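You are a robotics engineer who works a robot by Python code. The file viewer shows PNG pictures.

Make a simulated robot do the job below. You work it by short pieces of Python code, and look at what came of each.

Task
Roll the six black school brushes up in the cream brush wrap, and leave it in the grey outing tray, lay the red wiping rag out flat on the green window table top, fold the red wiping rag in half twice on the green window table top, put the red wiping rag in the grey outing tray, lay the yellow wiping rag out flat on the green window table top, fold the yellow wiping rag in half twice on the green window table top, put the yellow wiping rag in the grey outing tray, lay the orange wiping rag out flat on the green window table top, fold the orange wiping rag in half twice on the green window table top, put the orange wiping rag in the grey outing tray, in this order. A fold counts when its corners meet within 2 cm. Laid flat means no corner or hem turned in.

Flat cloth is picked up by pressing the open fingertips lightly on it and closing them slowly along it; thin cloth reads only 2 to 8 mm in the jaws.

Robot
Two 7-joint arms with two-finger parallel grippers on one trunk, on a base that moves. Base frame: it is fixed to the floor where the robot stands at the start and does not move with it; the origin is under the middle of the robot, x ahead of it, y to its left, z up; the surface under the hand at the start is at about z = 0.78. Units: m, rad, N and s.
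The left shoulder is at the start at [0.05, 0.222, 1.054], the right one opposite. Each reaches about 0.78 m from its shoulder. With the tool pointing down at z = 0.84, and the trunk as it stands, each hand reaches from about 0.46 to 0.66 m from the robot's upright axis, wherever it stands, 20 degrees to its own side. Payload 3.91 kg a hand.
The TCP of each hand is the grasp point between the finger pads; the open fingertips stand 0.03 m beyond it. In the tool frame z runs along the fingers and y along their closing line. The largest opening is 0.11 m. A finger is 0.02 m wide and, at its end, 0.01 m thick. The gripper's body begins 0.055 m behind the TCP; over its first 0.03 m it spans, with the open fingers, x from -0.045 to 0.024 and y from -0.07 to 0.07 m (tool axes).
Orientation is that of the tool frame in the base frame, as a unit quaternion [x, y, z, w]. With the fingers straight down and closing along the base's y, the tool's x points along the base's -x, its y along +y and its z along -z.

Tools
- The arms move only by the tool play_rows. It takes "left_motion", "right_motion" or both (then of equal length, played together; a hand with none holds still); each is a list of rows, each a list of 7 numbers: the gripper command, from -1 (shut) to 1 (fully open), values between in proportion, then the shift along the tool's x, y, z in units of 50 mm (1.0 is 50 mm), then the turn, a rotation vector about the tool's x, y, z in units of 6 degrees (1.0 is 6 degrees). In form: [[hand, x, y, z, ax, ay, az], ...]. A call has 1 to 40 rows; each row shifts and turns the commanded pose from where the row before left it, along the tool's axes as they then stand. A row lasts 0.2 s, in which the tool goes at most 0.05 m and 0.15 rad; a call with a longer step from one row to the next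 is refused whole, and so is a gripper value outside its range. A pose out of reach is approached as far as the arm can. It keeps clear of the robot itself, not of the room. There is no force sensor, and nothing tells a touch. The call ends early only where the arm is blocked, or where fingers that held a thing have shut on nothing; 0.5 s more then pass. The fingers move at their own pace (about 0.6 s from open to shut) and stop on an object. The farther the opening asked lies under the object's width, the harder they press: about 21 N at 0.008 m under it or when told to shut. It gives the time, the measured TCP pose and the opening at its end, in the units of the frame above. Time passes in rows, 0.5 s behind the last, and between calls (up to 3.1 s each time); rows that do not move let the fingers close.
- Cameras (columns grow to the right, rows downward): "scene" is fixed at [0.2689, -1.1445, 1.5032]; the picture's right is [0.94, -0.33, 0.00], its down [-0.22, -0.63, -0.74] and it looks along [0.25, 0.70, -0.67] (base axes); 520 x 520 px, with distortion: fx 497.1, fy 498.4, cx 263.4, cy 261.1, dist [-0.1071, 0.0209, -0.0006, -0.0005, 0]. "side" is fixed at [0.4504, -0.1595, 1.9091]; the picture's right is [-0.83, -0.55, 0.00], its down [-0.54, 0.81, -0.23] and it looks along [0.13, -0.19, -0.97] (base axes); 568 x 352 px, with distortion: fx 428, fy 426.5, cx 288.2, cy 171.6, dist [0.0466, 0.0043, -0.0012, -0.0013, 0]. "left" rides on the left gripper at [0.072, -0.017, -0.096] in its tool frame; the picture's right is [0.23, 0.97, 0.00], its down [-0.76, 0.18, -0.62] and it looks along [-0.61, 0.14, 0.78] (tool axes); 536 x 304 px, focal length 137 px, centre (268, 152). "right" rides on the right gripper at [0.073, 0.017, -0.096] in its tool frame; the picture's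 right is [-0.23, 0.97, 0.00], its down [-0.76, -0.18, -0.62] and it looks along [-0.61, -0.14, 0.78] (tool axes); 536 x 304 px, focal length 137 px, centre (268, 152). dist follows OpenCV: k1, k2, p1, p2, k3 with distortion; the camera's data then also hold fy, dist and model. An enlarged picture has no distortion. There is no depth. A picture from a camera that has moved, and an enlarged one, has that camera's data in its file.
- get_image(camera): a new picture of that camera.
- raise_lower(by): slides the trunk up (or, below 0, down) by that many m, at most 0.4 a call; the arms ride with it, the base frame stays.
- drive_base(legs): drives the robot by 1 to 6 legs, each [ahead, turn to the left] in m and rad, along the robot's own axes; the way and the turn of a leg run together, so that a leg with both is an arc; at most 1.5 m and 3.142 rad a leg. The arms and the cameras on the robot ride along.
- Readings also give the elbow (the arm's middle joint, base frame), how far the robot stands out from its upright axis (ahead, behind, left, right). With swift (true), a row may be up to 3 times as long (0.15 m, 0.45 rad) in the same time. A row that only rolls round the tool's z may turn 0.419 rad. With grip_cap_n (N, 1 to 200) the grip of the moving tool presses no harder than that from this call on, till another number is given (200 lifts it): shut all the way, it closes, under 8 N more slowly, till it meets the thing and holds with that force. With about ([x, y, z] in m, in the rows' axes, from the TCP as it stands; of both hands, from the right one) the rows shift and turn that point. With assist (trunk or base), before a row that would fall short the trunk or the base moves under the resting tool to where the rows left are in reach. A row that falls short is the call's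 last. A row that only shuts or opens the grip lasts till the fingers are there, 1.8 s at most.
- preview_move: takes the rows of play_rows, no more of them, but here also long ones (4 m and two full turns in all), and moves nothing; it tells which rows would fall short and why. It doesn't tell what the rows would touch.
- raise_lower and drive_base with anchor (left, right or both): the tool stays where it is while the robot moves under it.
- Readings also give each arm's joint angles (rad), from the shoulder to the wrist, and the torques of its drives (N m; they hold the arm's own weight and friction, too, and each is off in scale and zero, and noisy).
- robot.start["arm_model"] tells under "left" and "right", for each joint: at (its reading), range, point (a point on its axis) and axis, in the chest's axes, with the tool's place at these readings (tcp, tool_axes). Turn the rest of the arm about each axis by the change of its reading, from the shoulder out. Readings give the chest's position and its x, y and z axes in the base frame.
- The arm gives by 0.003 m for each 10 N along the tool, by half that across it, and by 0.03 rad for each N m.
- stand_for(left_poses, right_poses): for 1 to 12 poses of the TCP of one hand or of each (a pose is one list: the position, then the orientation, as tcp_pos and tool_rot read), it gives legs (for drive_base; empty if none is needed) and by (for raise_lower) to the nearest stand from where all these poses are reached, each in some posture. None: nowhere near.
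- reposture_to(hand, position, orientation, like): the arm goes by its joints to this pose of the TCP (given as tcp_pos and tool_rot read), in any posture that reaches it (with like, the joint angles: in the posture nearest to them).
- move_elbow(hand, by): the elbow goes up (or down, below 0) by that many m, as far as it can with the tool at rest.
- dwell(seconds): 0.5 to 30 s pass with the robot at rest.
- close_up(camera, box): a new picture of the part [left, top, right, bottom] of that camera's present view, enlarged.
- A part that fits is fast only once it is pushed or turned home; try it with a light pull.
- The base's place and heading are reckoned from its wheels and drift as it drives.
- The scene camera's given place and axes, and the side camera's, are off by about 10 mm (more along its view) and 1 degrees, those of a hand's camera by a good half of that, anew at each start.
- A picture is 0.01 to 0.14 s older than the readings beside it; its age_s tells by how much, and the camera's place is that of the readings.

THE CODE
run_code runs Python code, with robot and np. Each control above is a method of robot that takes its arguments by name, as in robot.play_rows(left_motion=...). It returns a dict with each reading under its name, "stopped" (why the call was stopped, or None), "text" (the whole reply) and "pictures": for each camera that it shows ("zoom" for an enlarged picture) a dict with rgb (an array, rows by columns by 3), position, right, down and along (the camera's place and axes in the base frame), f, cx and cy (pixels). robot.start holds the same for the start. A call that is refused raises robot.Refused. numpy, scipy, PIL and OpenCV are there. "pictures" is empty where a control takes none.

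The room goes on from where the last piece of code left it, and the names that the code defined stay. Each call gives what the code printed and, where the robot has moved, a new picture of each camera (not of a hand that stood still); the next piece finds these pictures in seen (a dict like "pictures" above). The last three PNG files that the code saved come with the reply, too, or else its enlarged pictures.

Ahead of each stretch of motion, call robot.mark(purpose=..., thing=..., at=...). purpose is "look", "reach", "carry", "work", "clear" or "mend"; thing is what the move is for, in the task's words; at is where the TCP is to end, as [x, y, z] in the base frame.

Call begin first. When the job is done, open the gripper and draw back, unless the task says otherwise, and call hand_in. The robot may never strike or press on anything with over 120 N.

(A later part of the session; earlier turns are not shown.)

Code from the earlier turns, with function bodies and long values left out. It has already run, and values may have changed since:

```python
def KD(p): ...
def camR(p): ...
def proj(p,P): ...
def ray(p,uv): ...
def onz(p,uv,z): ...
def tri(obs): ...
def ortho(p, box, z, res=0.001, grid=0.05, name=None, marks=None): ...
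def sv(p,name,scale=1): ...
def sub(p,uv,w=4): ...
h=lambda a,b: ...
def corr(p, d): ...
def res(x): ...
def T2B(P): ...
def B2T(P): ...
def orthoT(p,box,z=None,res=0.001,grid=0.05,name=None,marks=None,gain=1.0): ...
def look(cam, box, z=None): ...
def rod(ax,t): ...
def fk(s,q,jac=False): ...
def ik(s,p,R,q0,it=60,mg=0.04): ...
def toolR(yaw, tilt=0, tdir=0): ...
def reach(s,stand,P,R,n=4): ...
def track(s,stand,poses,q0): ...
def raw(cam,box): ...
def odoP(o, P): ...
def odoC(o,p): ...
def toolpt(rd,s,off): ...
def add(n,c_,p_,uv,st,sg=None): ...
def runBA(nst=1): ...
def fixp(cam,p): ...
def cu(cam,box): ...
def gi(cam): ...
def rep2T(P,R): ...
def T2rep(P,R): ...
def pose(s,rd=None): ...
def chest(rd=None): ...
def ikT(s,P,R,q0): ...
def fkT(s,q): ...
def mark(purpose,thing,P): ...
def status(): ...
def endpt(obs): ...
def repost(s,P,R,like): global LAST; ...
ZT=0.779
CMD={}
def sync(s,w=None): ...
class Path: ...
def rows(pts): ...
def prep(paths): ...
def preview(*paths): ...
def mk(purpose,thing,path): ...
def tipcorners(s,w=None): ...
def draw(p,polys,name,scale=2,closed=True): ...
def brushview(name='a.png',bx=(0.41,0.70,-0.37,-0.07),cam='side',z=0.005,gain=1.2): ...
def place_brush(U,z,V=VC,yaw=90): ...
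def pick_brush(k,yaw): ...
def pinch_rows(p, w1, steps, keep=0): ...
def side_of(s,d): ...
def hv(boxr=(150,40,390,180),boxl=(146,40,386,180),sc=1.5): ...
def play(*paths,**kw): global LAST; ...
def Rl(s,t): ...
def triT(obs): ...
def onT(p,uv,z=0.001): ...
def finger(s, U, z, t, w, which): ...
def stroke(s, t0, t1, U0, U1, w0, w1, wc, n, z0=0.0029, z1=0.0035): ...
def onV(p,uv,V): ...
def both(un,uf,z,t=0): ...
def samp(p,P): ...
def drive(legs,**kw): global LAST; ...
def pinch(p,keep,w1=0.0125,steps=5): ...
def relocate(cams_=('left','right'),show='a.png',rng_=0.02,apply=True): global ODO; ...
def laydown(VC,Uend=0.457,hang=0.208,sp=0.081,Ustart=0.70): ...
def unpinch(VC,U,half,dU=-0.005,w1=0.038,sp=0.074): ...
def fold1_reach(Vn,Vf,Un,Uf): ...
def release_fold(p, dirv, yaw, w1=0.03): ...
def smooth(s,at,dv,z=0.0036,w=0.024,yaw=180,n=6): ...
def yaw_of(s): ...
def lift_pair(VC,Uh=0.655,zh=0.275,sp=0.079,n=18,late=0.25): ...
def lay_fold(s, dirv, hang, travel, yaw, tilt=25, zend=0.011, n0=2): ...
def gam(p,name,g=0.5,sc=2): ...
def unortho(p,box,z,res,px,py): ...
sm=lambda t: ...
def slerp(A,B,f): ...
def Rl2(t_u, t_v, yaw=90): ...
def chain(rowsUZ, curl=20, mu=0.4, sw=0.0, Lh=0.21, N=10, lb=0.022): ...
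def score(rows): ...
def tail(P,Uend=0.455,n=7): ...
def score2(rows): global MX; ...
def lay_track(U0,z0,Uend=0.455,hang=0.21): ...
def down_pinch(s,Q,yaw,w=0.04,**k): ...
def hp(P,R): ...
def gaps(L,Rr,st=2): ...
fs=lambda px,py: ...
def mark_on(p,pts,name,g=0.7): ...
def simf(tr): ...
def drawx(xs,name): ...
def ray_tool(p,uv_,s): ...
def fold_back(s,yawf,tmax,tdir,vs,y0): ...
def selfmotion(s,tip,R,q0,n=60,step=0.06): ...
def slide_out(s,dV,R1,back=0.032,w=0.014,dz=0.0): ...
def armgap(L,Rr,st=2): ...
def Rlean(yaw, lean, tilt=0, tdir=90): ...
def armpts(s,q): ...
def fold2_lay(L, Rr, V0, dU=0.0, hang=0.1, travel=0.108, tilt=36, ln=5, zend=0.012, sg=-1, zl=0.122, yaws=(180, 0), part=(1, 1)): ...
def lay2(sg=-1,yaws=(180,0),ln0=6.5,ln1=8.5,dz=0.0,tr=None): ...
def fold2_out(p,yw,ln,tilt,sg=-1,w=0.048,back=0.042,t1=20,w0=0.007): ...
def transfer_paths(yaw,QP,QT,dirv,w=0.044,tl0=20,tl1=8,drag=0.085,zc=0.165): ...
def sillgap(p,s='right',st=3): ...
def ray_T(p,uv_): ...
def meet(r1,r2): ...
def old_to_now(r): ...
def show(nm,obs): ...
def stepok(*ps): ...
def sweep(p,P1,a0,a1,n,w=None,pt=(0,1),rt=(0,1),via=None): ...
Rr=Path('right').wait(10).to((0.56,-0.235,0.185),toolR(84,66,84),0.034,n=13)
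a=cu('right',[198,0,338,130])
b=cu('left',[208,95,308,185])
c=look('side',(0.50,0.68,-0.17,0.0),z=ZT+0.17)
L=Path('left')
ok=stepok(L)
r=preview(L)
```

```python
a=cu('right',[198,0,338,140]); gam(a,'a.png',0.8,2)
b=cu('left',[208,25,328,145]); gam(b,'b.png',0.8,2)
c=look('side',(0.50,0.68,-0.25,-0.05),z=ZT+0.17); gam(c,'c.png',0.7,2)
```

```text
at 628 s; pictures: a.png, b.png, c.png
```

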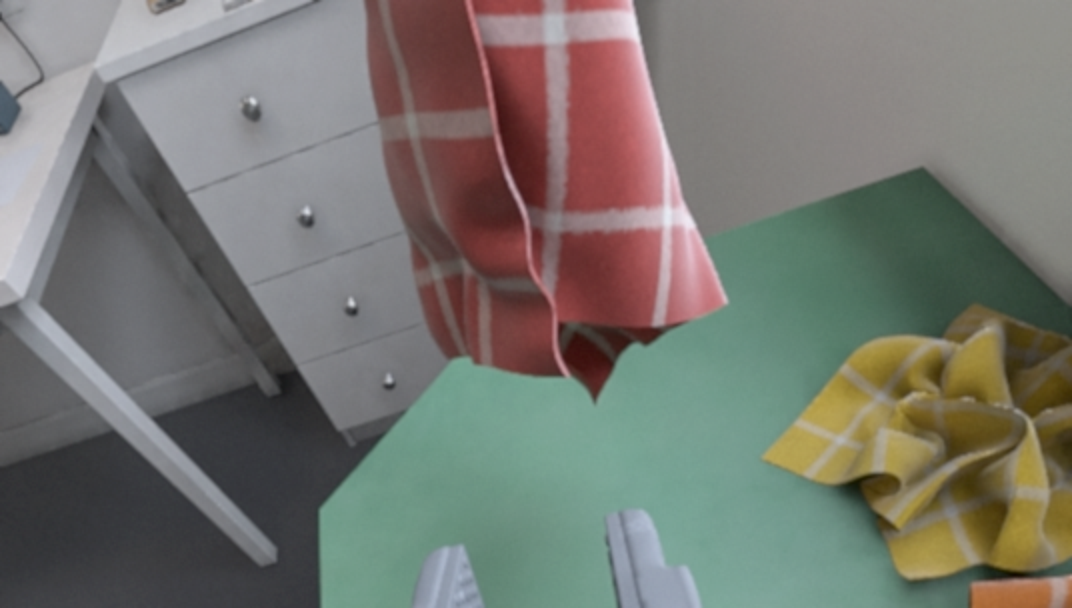

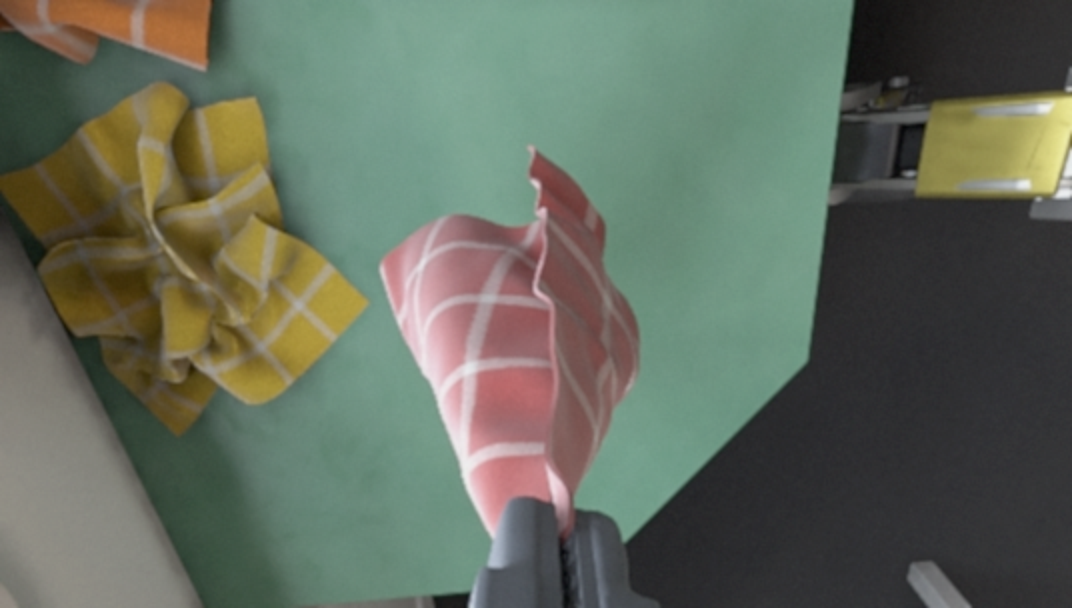

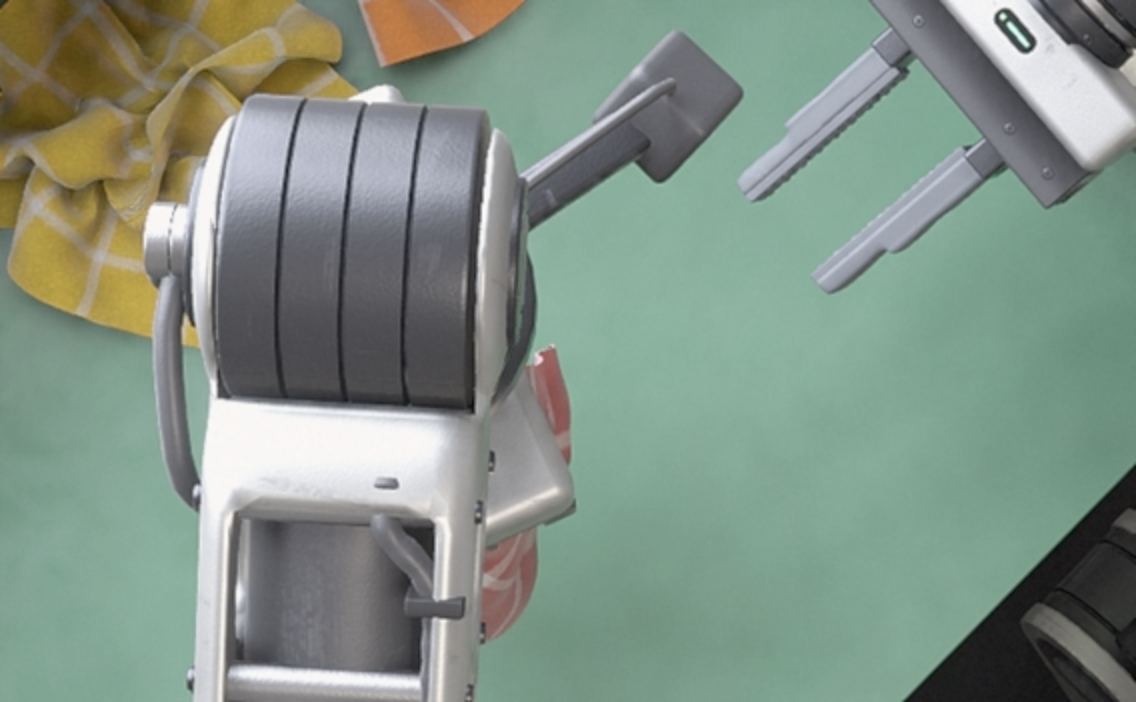

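```python
print(triT([(a,h(568,377)),(b,h(530,147)),(c,h(553,346))]))
print(triT([(a,h(568,377)),(b,h(530,147))]))
a=cu('right',[235,45,305,105]); gam(a,'a.png',0.8,2)
b=cu('left',[250,45,300,95]); gam(b,'b.png',0.8,2)
c=look('side',(0.55,0.61,-0.17,-0.11),z=ZT+0.165); gam(c,'c.png',0.7,2)
```

```text
(array([ 0.5847, -0.1453,  0.1682]), array([0.0025, 0.0051, 0.0075]))
(array([ 0.581 , -0.1455,  0.1673]), array([0.0014, 0.0014]))
at 632 s; pictures: a.png, b.png, c.png
```

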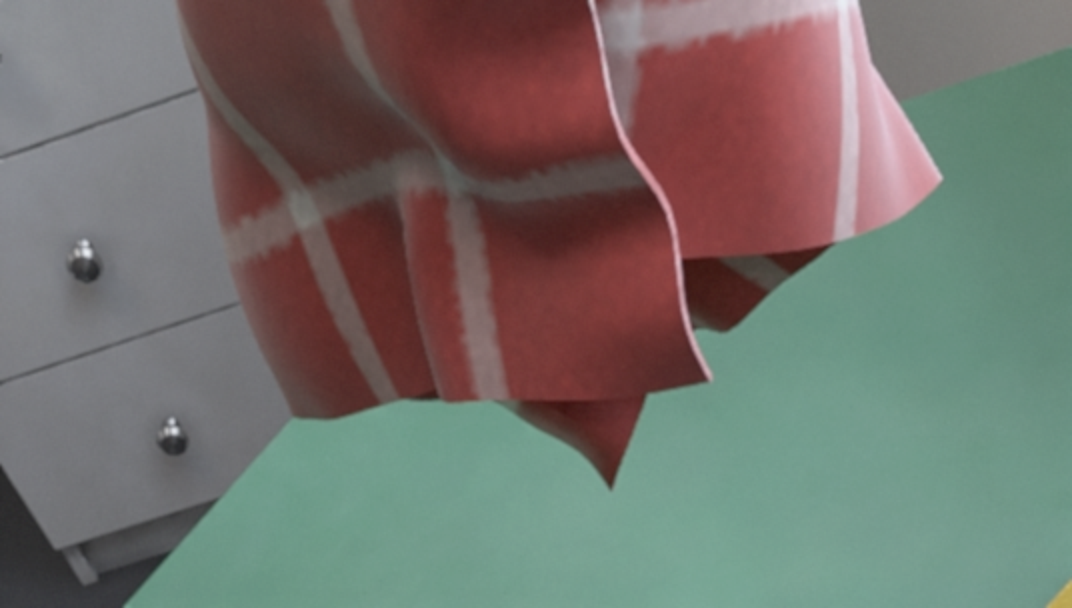

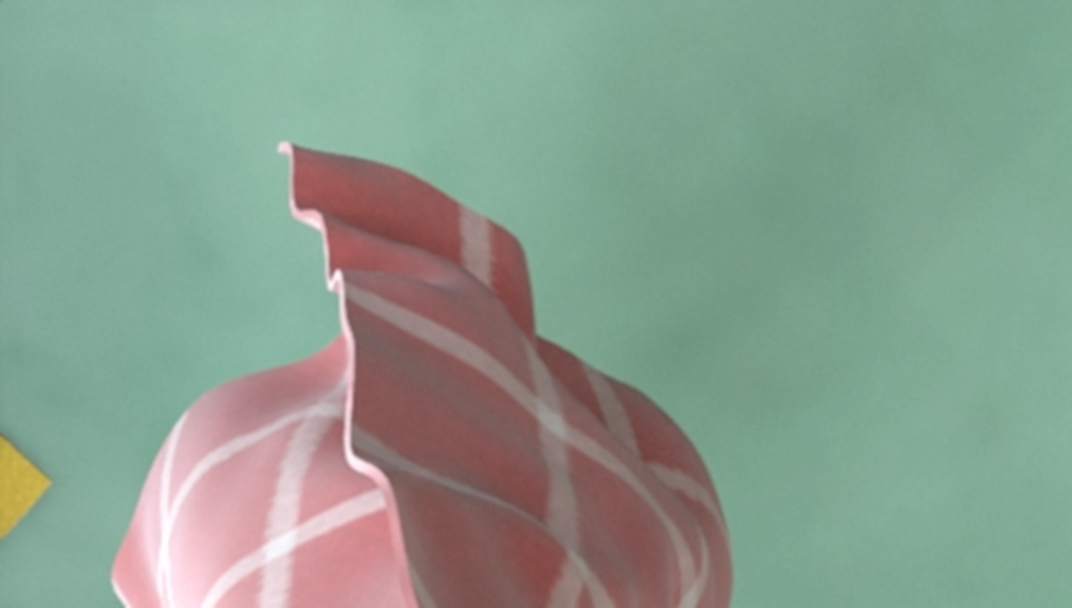

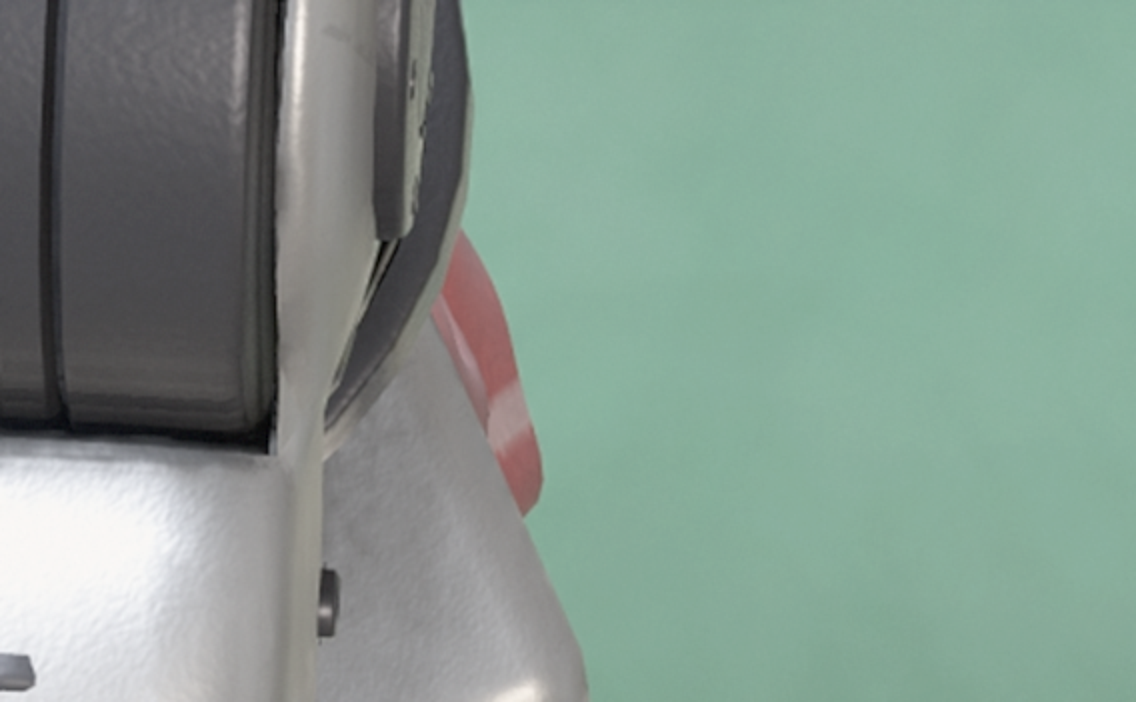

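```python
print(triT([(a,h(711,379)),(b,h(283,145))]), triT([(a,h(490,400)),(b,h(475,212))]))
robot.dwell(seconds=2)
a=cu('right',[235,45,305,105]); gam(a,'a.png',0.8,2)
b=cu('left',[245,45,300,100]); gam(b,'b.png',0.8,2)
```

```text
(array([ 0.6041, -0.1429,  0.1663]), array([0.0027, 0.0027])) (array([ 0.5718, -0.1297,  0.1644]), array([0.0027, 0.0027]))
at 634 s; pictures: scene, side, a.png, b.png
```

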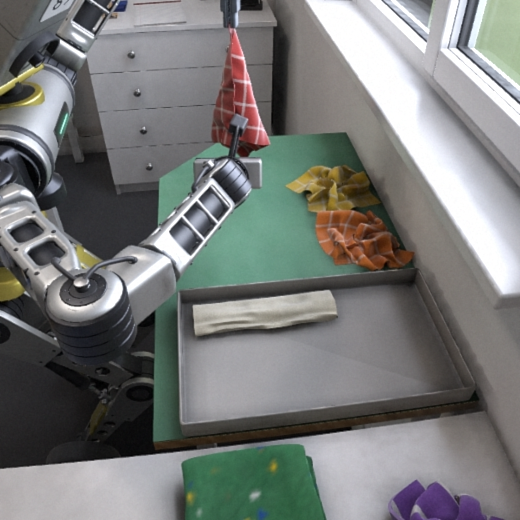

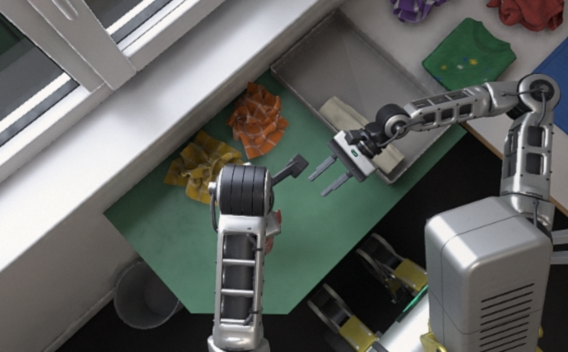

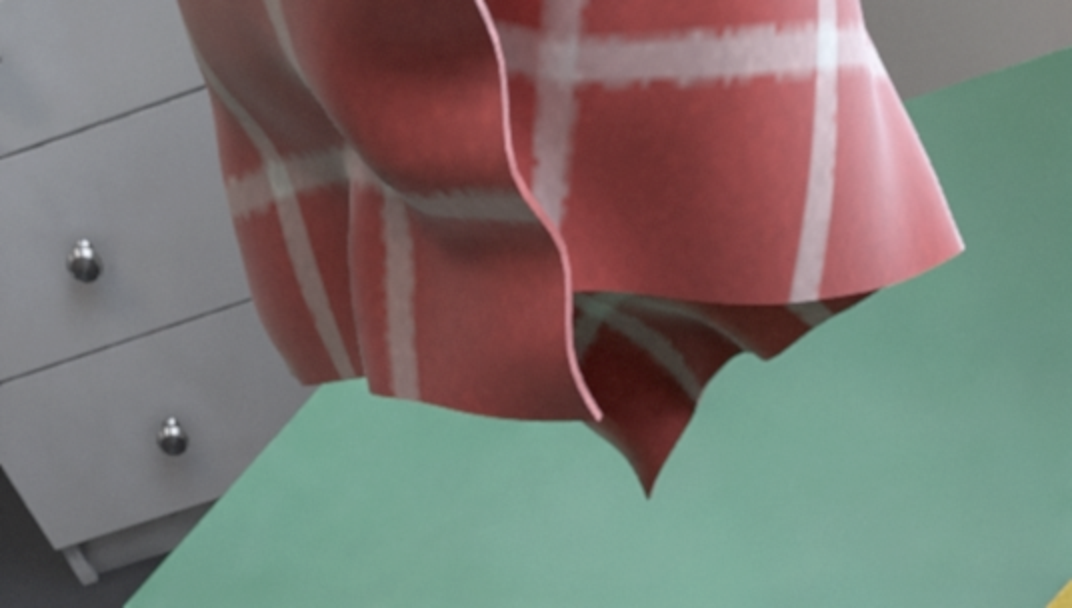

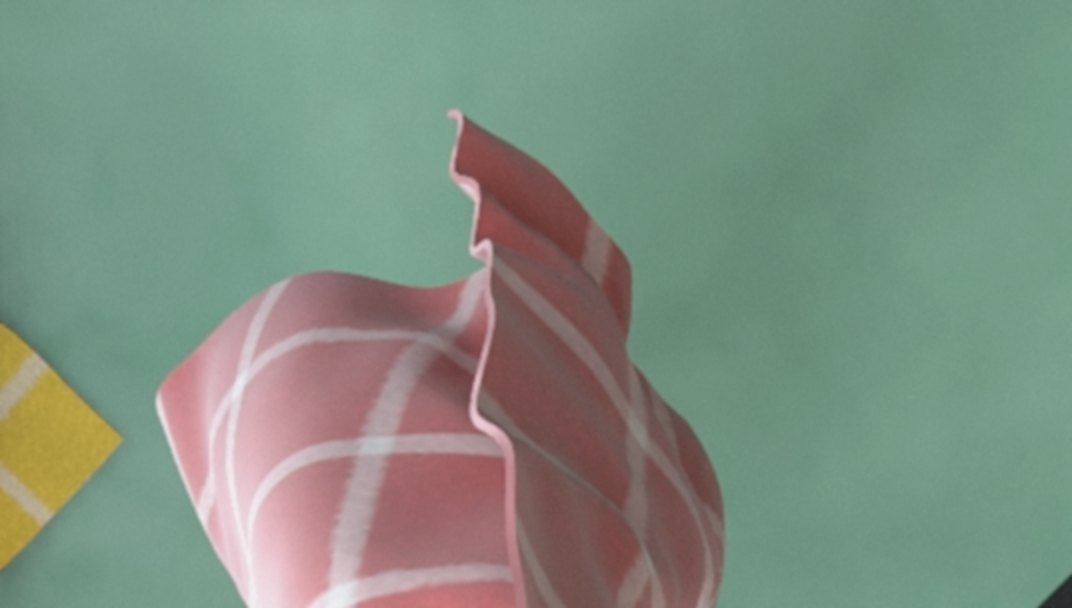

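```python
print(triT([(a,h(599,417)),(b,h(453,113))]), triT([(a,h(403,398)),(b,h(598,228))]))
L=Path('left').to((0.575,-0.10,0.39),toolR(205),n=12)
mk('mend','red wiping rag',L)
play(L)
robot.dwell(seconds=8)
a=cu('right',[228,35,308,110]); gam(a,'a.png',0.8,2)
b=cu('left',[245,45,300,100]); gam(b,'b.png',0.8,2)
```

```text
(array([ 0.5838, -0.1437,  0.1665]), array([0.0001, 0.0001])) (array([ 0.5566, -0.1219,  0.1639]), array([0.0008, 0.0008]))
left tip [ 0.575  -0.0991  0.3903] err mm [0.  0.9 0.3] rot err [-0.1  0.2  0.3] w 0.0019 q [ 2.41  0.31 -1.76  1.13  2.28 -1.97  1.32] tq [10.21, 0.03, 3.53, -3.12]
at 645 s; pictures: scene, left, side, a.png, b.png
```

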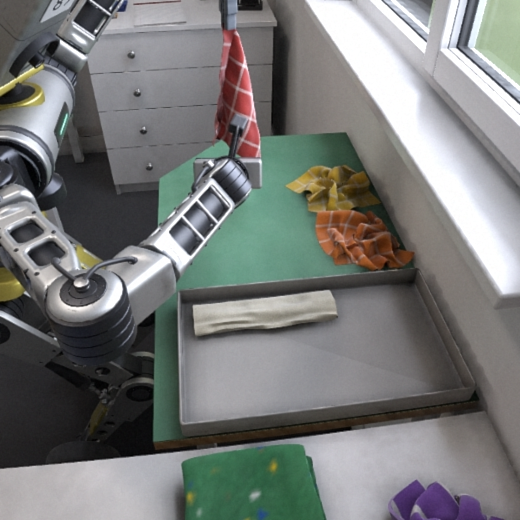

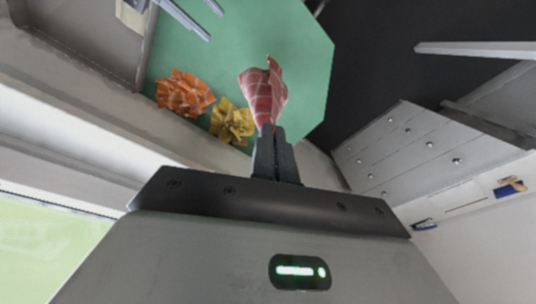

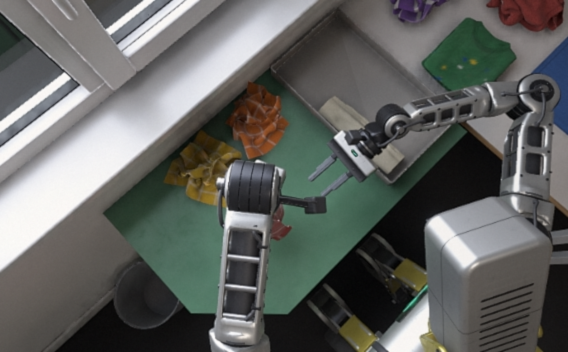

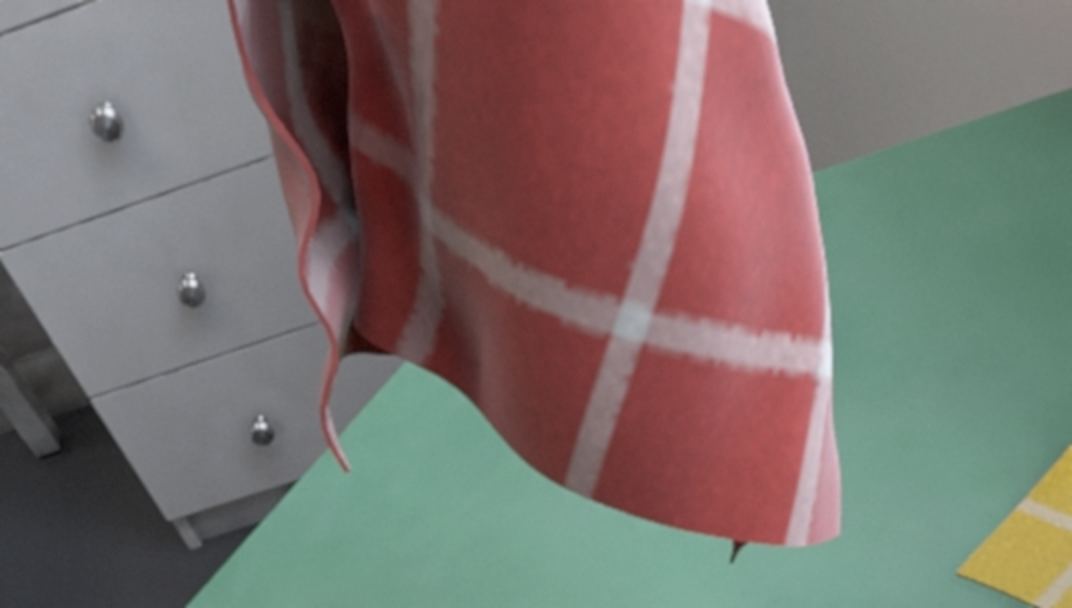

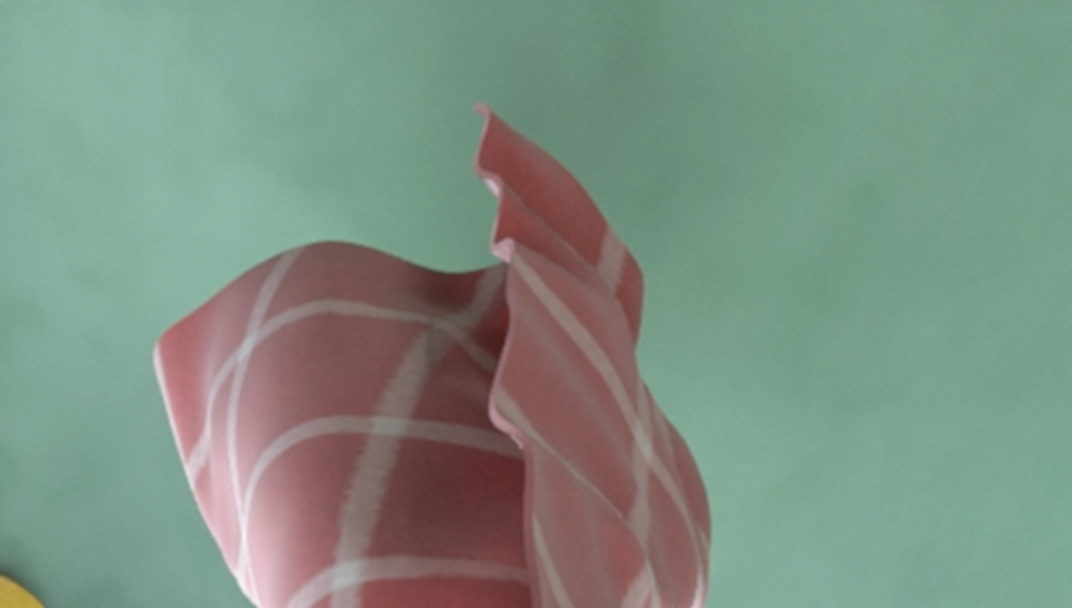

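```python
print(triT([(a,h(347,470)),(b,h(480,108))]))
print('inner hem', triT([(a,h(583,495)),(b,h(292,250))]), triT([(a,h(415,362)),(b,h(490,270))]))
print([onT(b,h(615,232),0.164).round(4)])
a=cu('right',[228,35,308,110]); gam(a,'a.png',0.8,2)
b=cu('left',[245,45,300,100]); gam(b,'b.png',0.8,2)
c=look('side',(0.50,0.60,-0.17,-0.07),z=ZT+0.165); gam(c,'c.png',0.7,2)
```

```text
(array([ 0.5341, -0.1369,  0.1665]), array([0.0001, 0.0001]))
inner hem (array([ 0.577 , -0.1516,  0.1569]), array([0.0001, 0.0001])) (array([ 0.5525, -0.1192,  0.1718]), array([0.0004, 0.0004]))
[array([ 0.5329, -0.1033,  0.164 ])]
at 645 s; pictures: a.png, b.png, c.png
```

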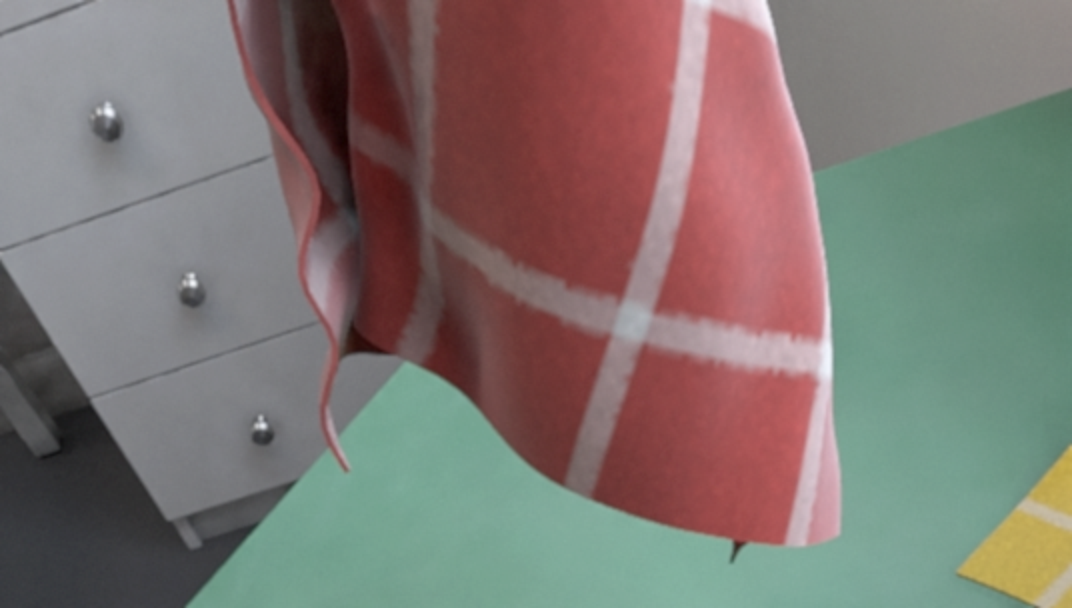

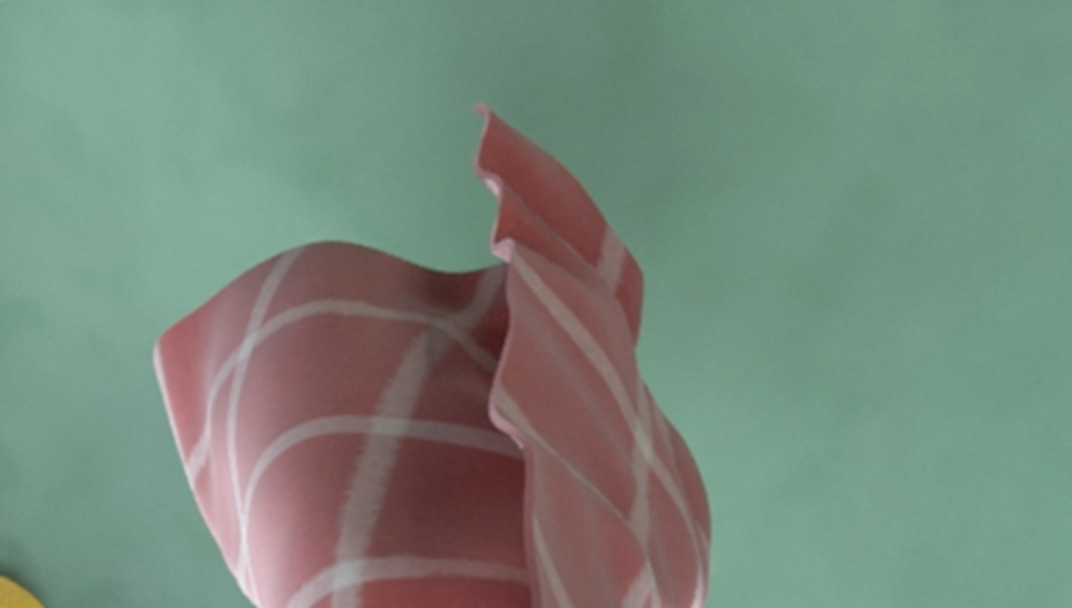

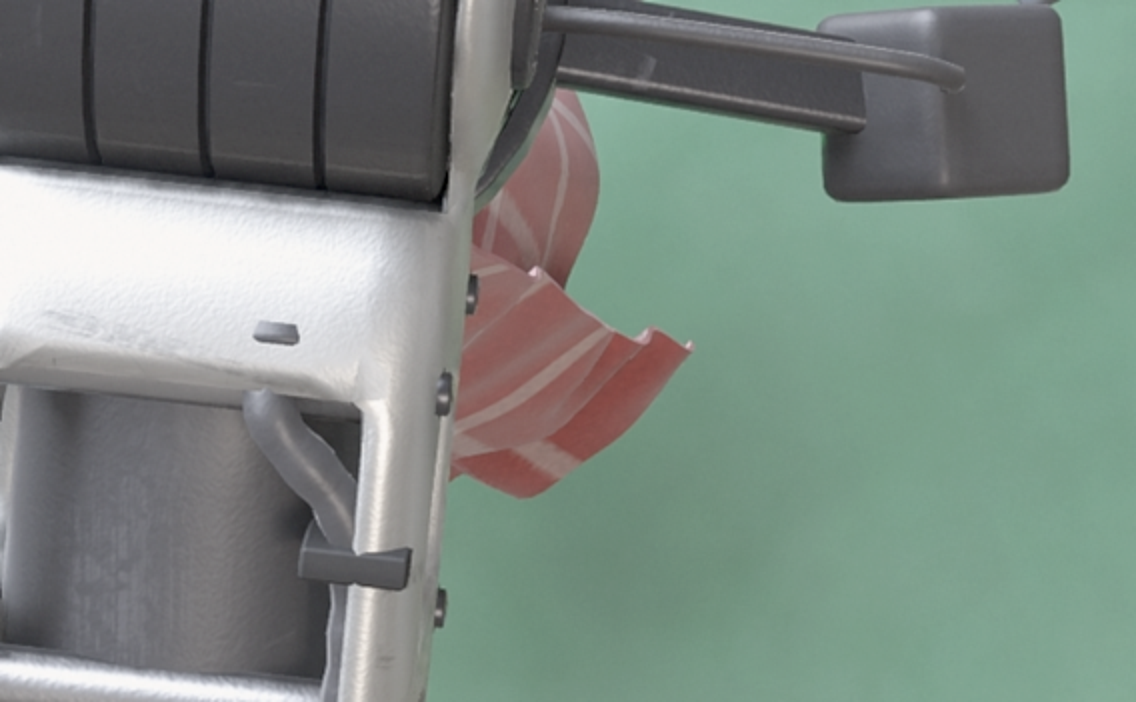

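```python
Rg=toolR(89,76,89)
Q=np.array([0.532,-0.1195,0.1765])
Rr=Path('right').to(Q,Rg,0.02,n=12,via=[Q-Rg[:,2]*0.05],rt=(0,0.6),wt=(0,0.6))
for P,R,w in Rr.pts: print(P.round(3),end=' ')
ok=stepok(Rr); r=preview(Rr); print(r['text'][:100]); armgap(Path('left'),Rr,3)
if ok and 'every row' in r['text']:
    mk('reach','red wiping rag',Rr)
    play(Rr)
    a=cu('right',[228,75,308,150]); gam(a,'a.png',0.8,2)
    b=cu('left',[245,40,300,95]); gam(b,'b.png',0.8,2)
    c=look('side',(0.50,0.60,-0.17,-0.07),z=ZT+0.165); gam(c,'c.png',0.7,2)
```

```text
[ 0.56  -0.235  0.185] [ 0.558 -0.23   0.185] [ 0.555 -0.223  0.186] [ 0.551 -0.213  0.186] [ 0.547 -0.203  0.186] [ 0.544 -0.191  0.186] [ 0.54  -0.178  0.185] [ 0.537 -0.166  0.184] [ 0.535 -0.153  0.183] [ 0.533 -0.142  0.181] [ 0.532 -0.133  0.179] [ 0.532 -0.125  0.178] [ 0.532 -0.12   0.176] max step 0.027 0.013
12 rows: every row is in reach
every row is in reach
(0, 209, (0.47)) (3, 205, (0.47)) (6, 195, (0.47)) (9, 188, (0.47)) (12, 186, (0.47))
[ 2.41  0.31 -1.76  1.14  2.28 -1.97  1.32] [ 1.5   0.72 -1.65  2.04 -0.75  0.26 -0.96]
right tip [ 0.5321 -0.1206  0.1769] err mm [ 0.1 -1.1  0.4] rot err [-0.1 -0.1  0.2] w 0.0195 q [ 1.49  0.72 -1.63  2.04 -0.78  0.28 -0.94] tq [10.68, -0.15, 6.5, 1.43]
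at 649 s; pictures: scene, right, side, a.png, b.png, c.png
```

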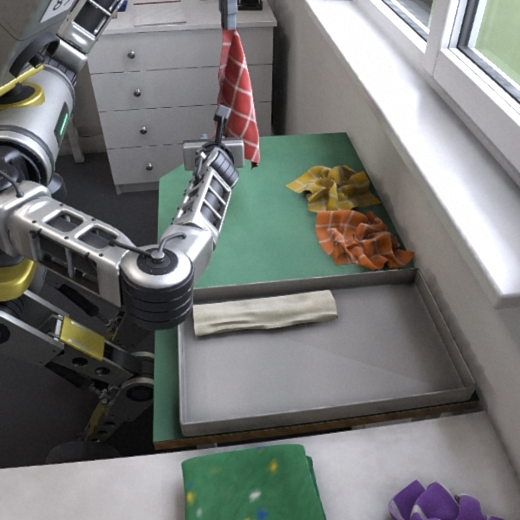

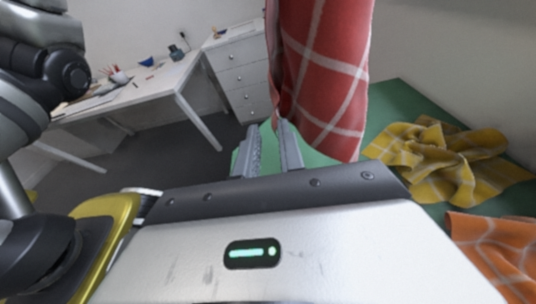

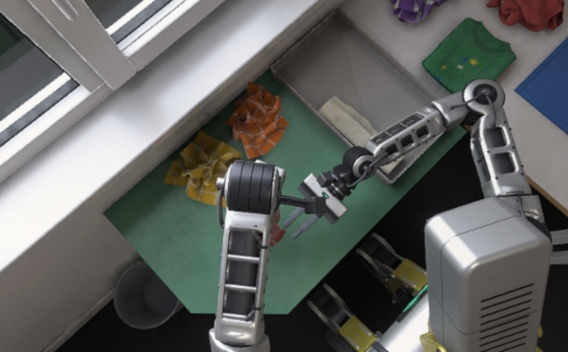

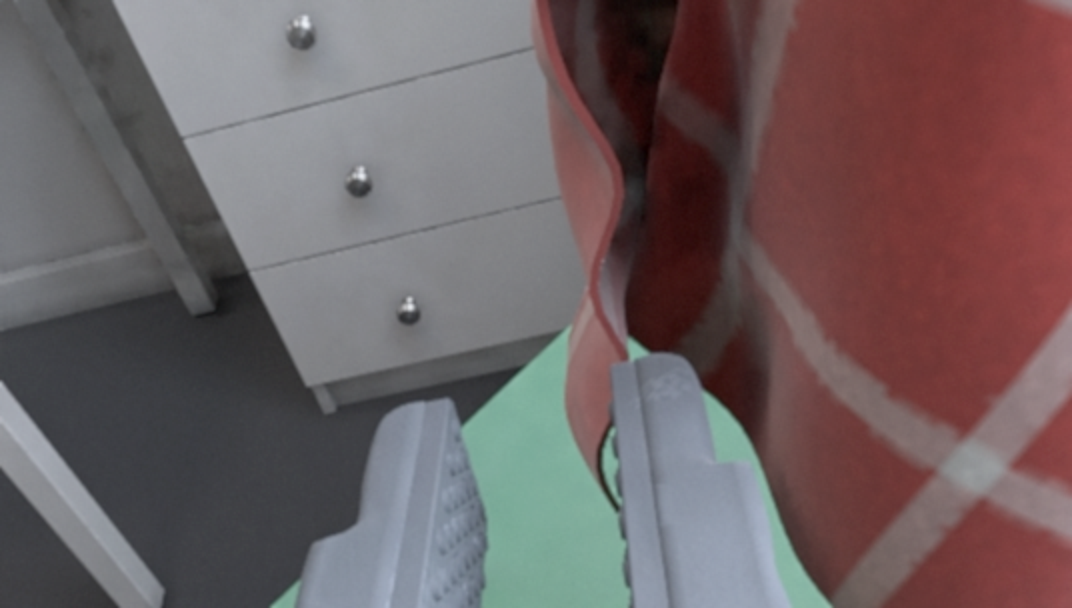

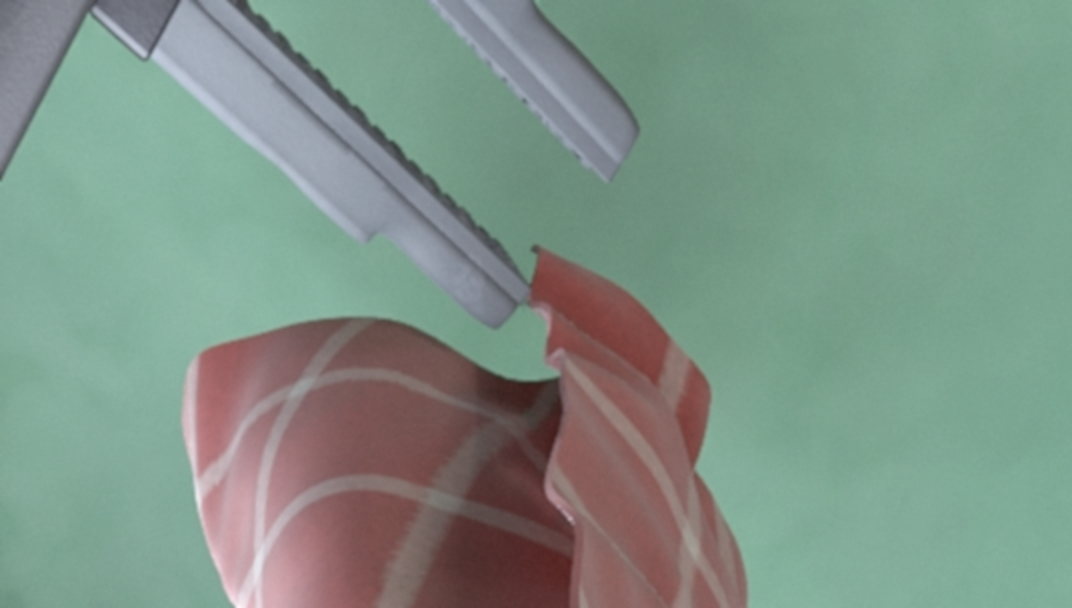

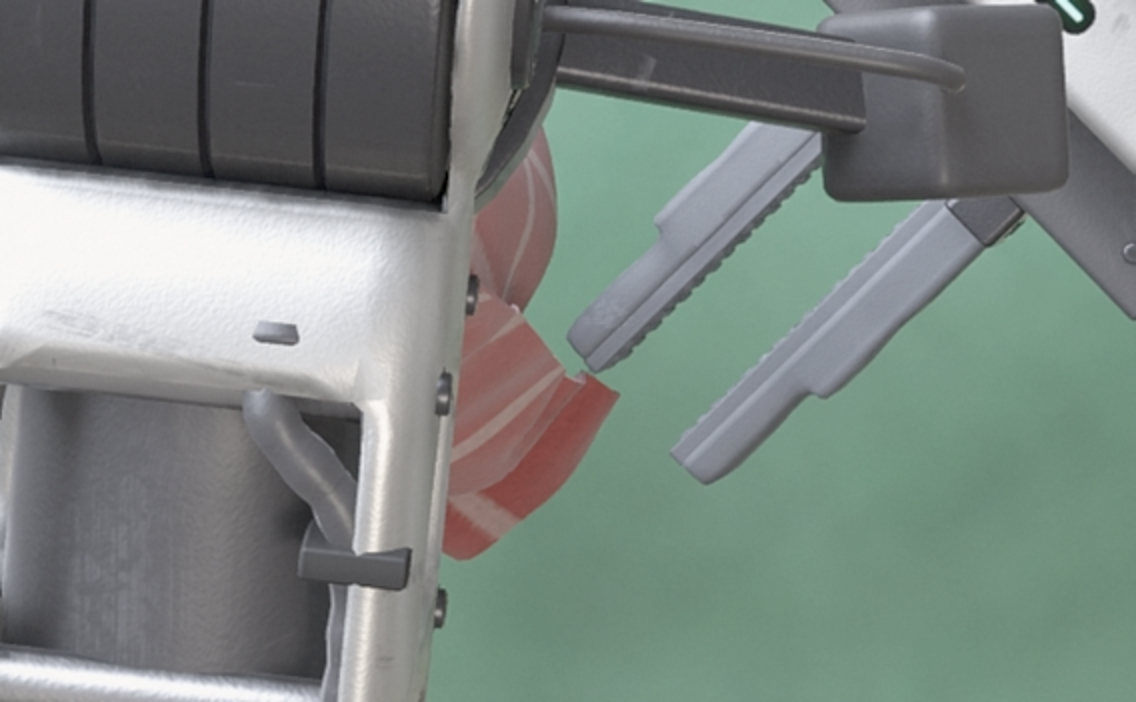

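```python
P,R,w=CMD['right']
Rr=Path('right').to(P+np.array([0.0075,0.0,-0.001]),R,0.02,n=3).wait(5)
mk('reach','red wiping rag',Rr)
play(Rr)
a=cu('right',[228,75,308,150]); gam(a,'a.png',0.8,2)
b=cu('left',[245,40,300,95]); gam(b,'b.png',0.8,2)
c=look('side',(0.50,0.60,-0.17,-0.07),z=ZT+0.165); gam(c,'c.png',0.7,2)
```

```text
right tip [ 0.5391 -0.1201  0.1758] err mm [-0.4 -0.6  0.3] rot err [-0.1 -0.1  0.2] w 0.0195 q [ 1.49  0.71 -1.64  2.01 -0.71  0.29 -1.  ] tq [11.61, 0.35, 6.82, 1.15]
at 651 s; pictures: scene, right, side, a.png, b.png, c.png
```

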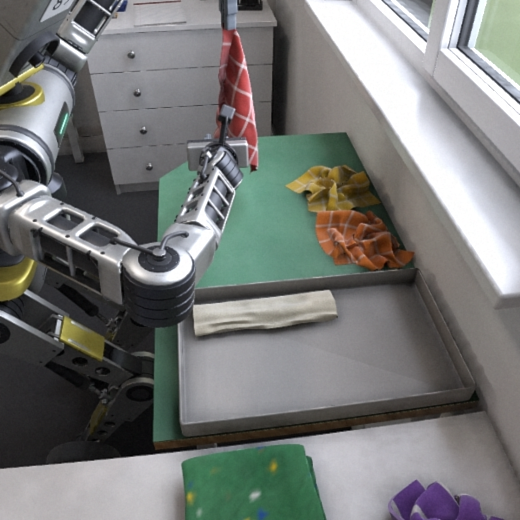

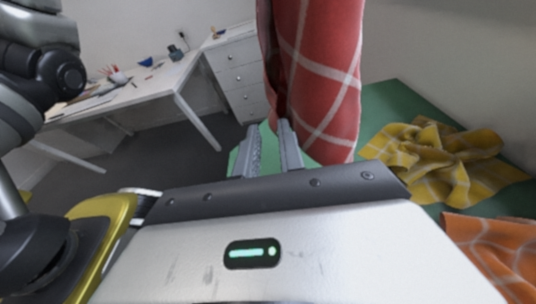

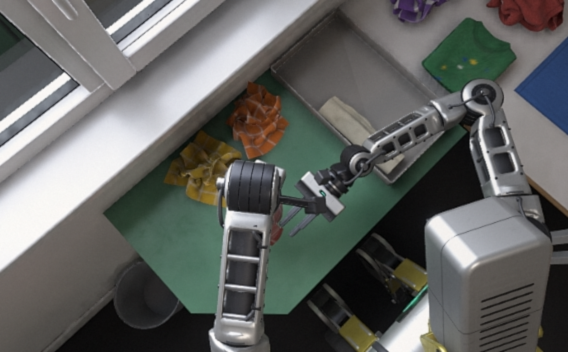

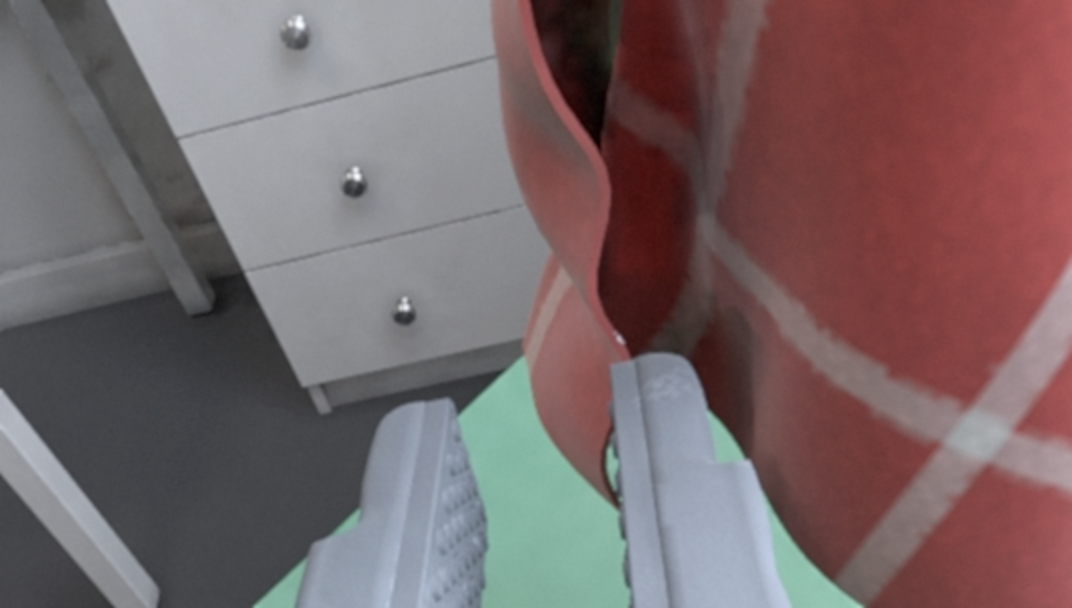

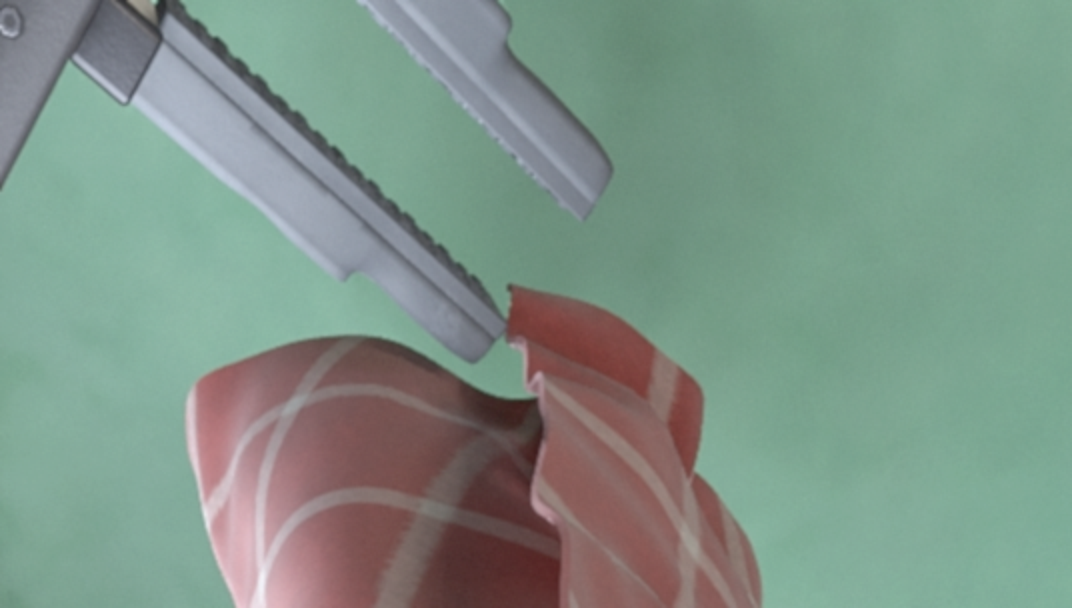

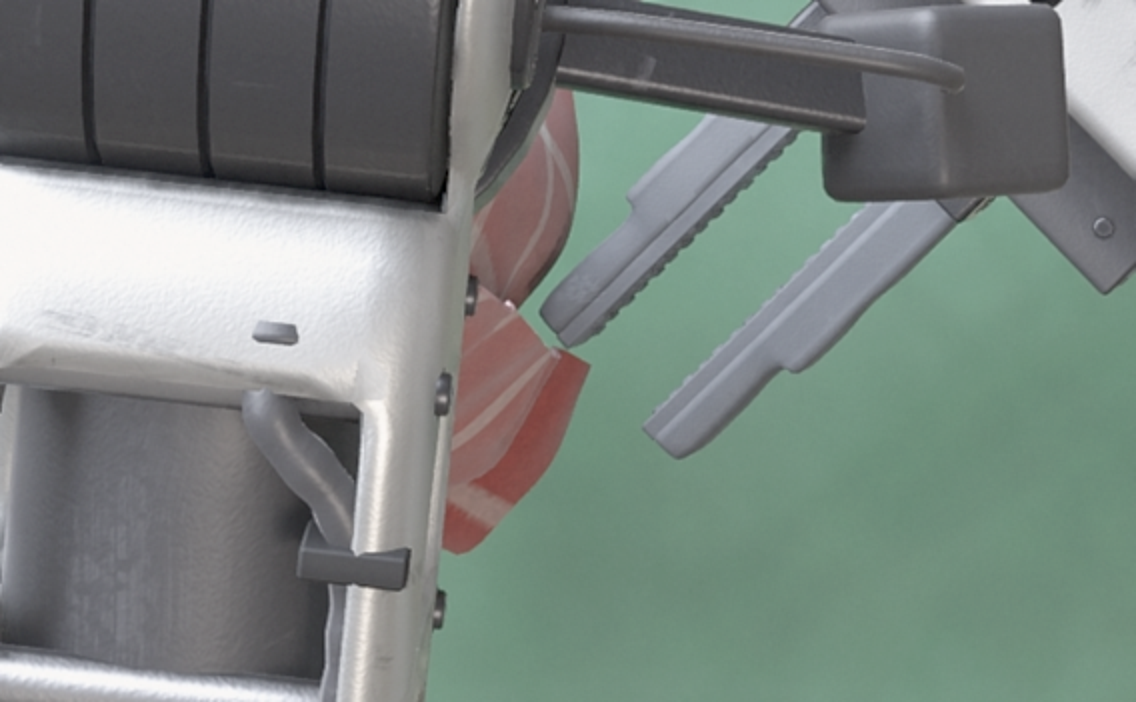

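```python
P,R,w=CMD['right']
Rr=Path('right').to(np.array([0.5385,-0.147,0.180]),R,0.022,n=7).wait(3)
mk('mend','red wiping rag',Rr)
play(Rr)
robot.dwell(seconds=4)
a=cu('right',[228,65,308,140]); gam(a,'a.png',0.8,2)
b=cu('left',[245,40,300,95]); gam(b,'b.png',0.8,2)
c=look('side',(0.50,0.60,-0.17,-0.07),z=ZT+0.165); gam(c,'c.png',0.7,2)
```

```text
right tip [ 0.5379 -0.1475  0.1805] err mm [-0.6 -0.5  0.5] rot err [-0.2 -0.1  0.3] w 0.0223 q [ 1.47  0.81 -1.59  2.05 -0.7   0.36 -1.03] tq [11.22, 0.43, 6.64, 0.81]
at 657 s; pictures: scene, right, side, a.png, b.png, c.png
```

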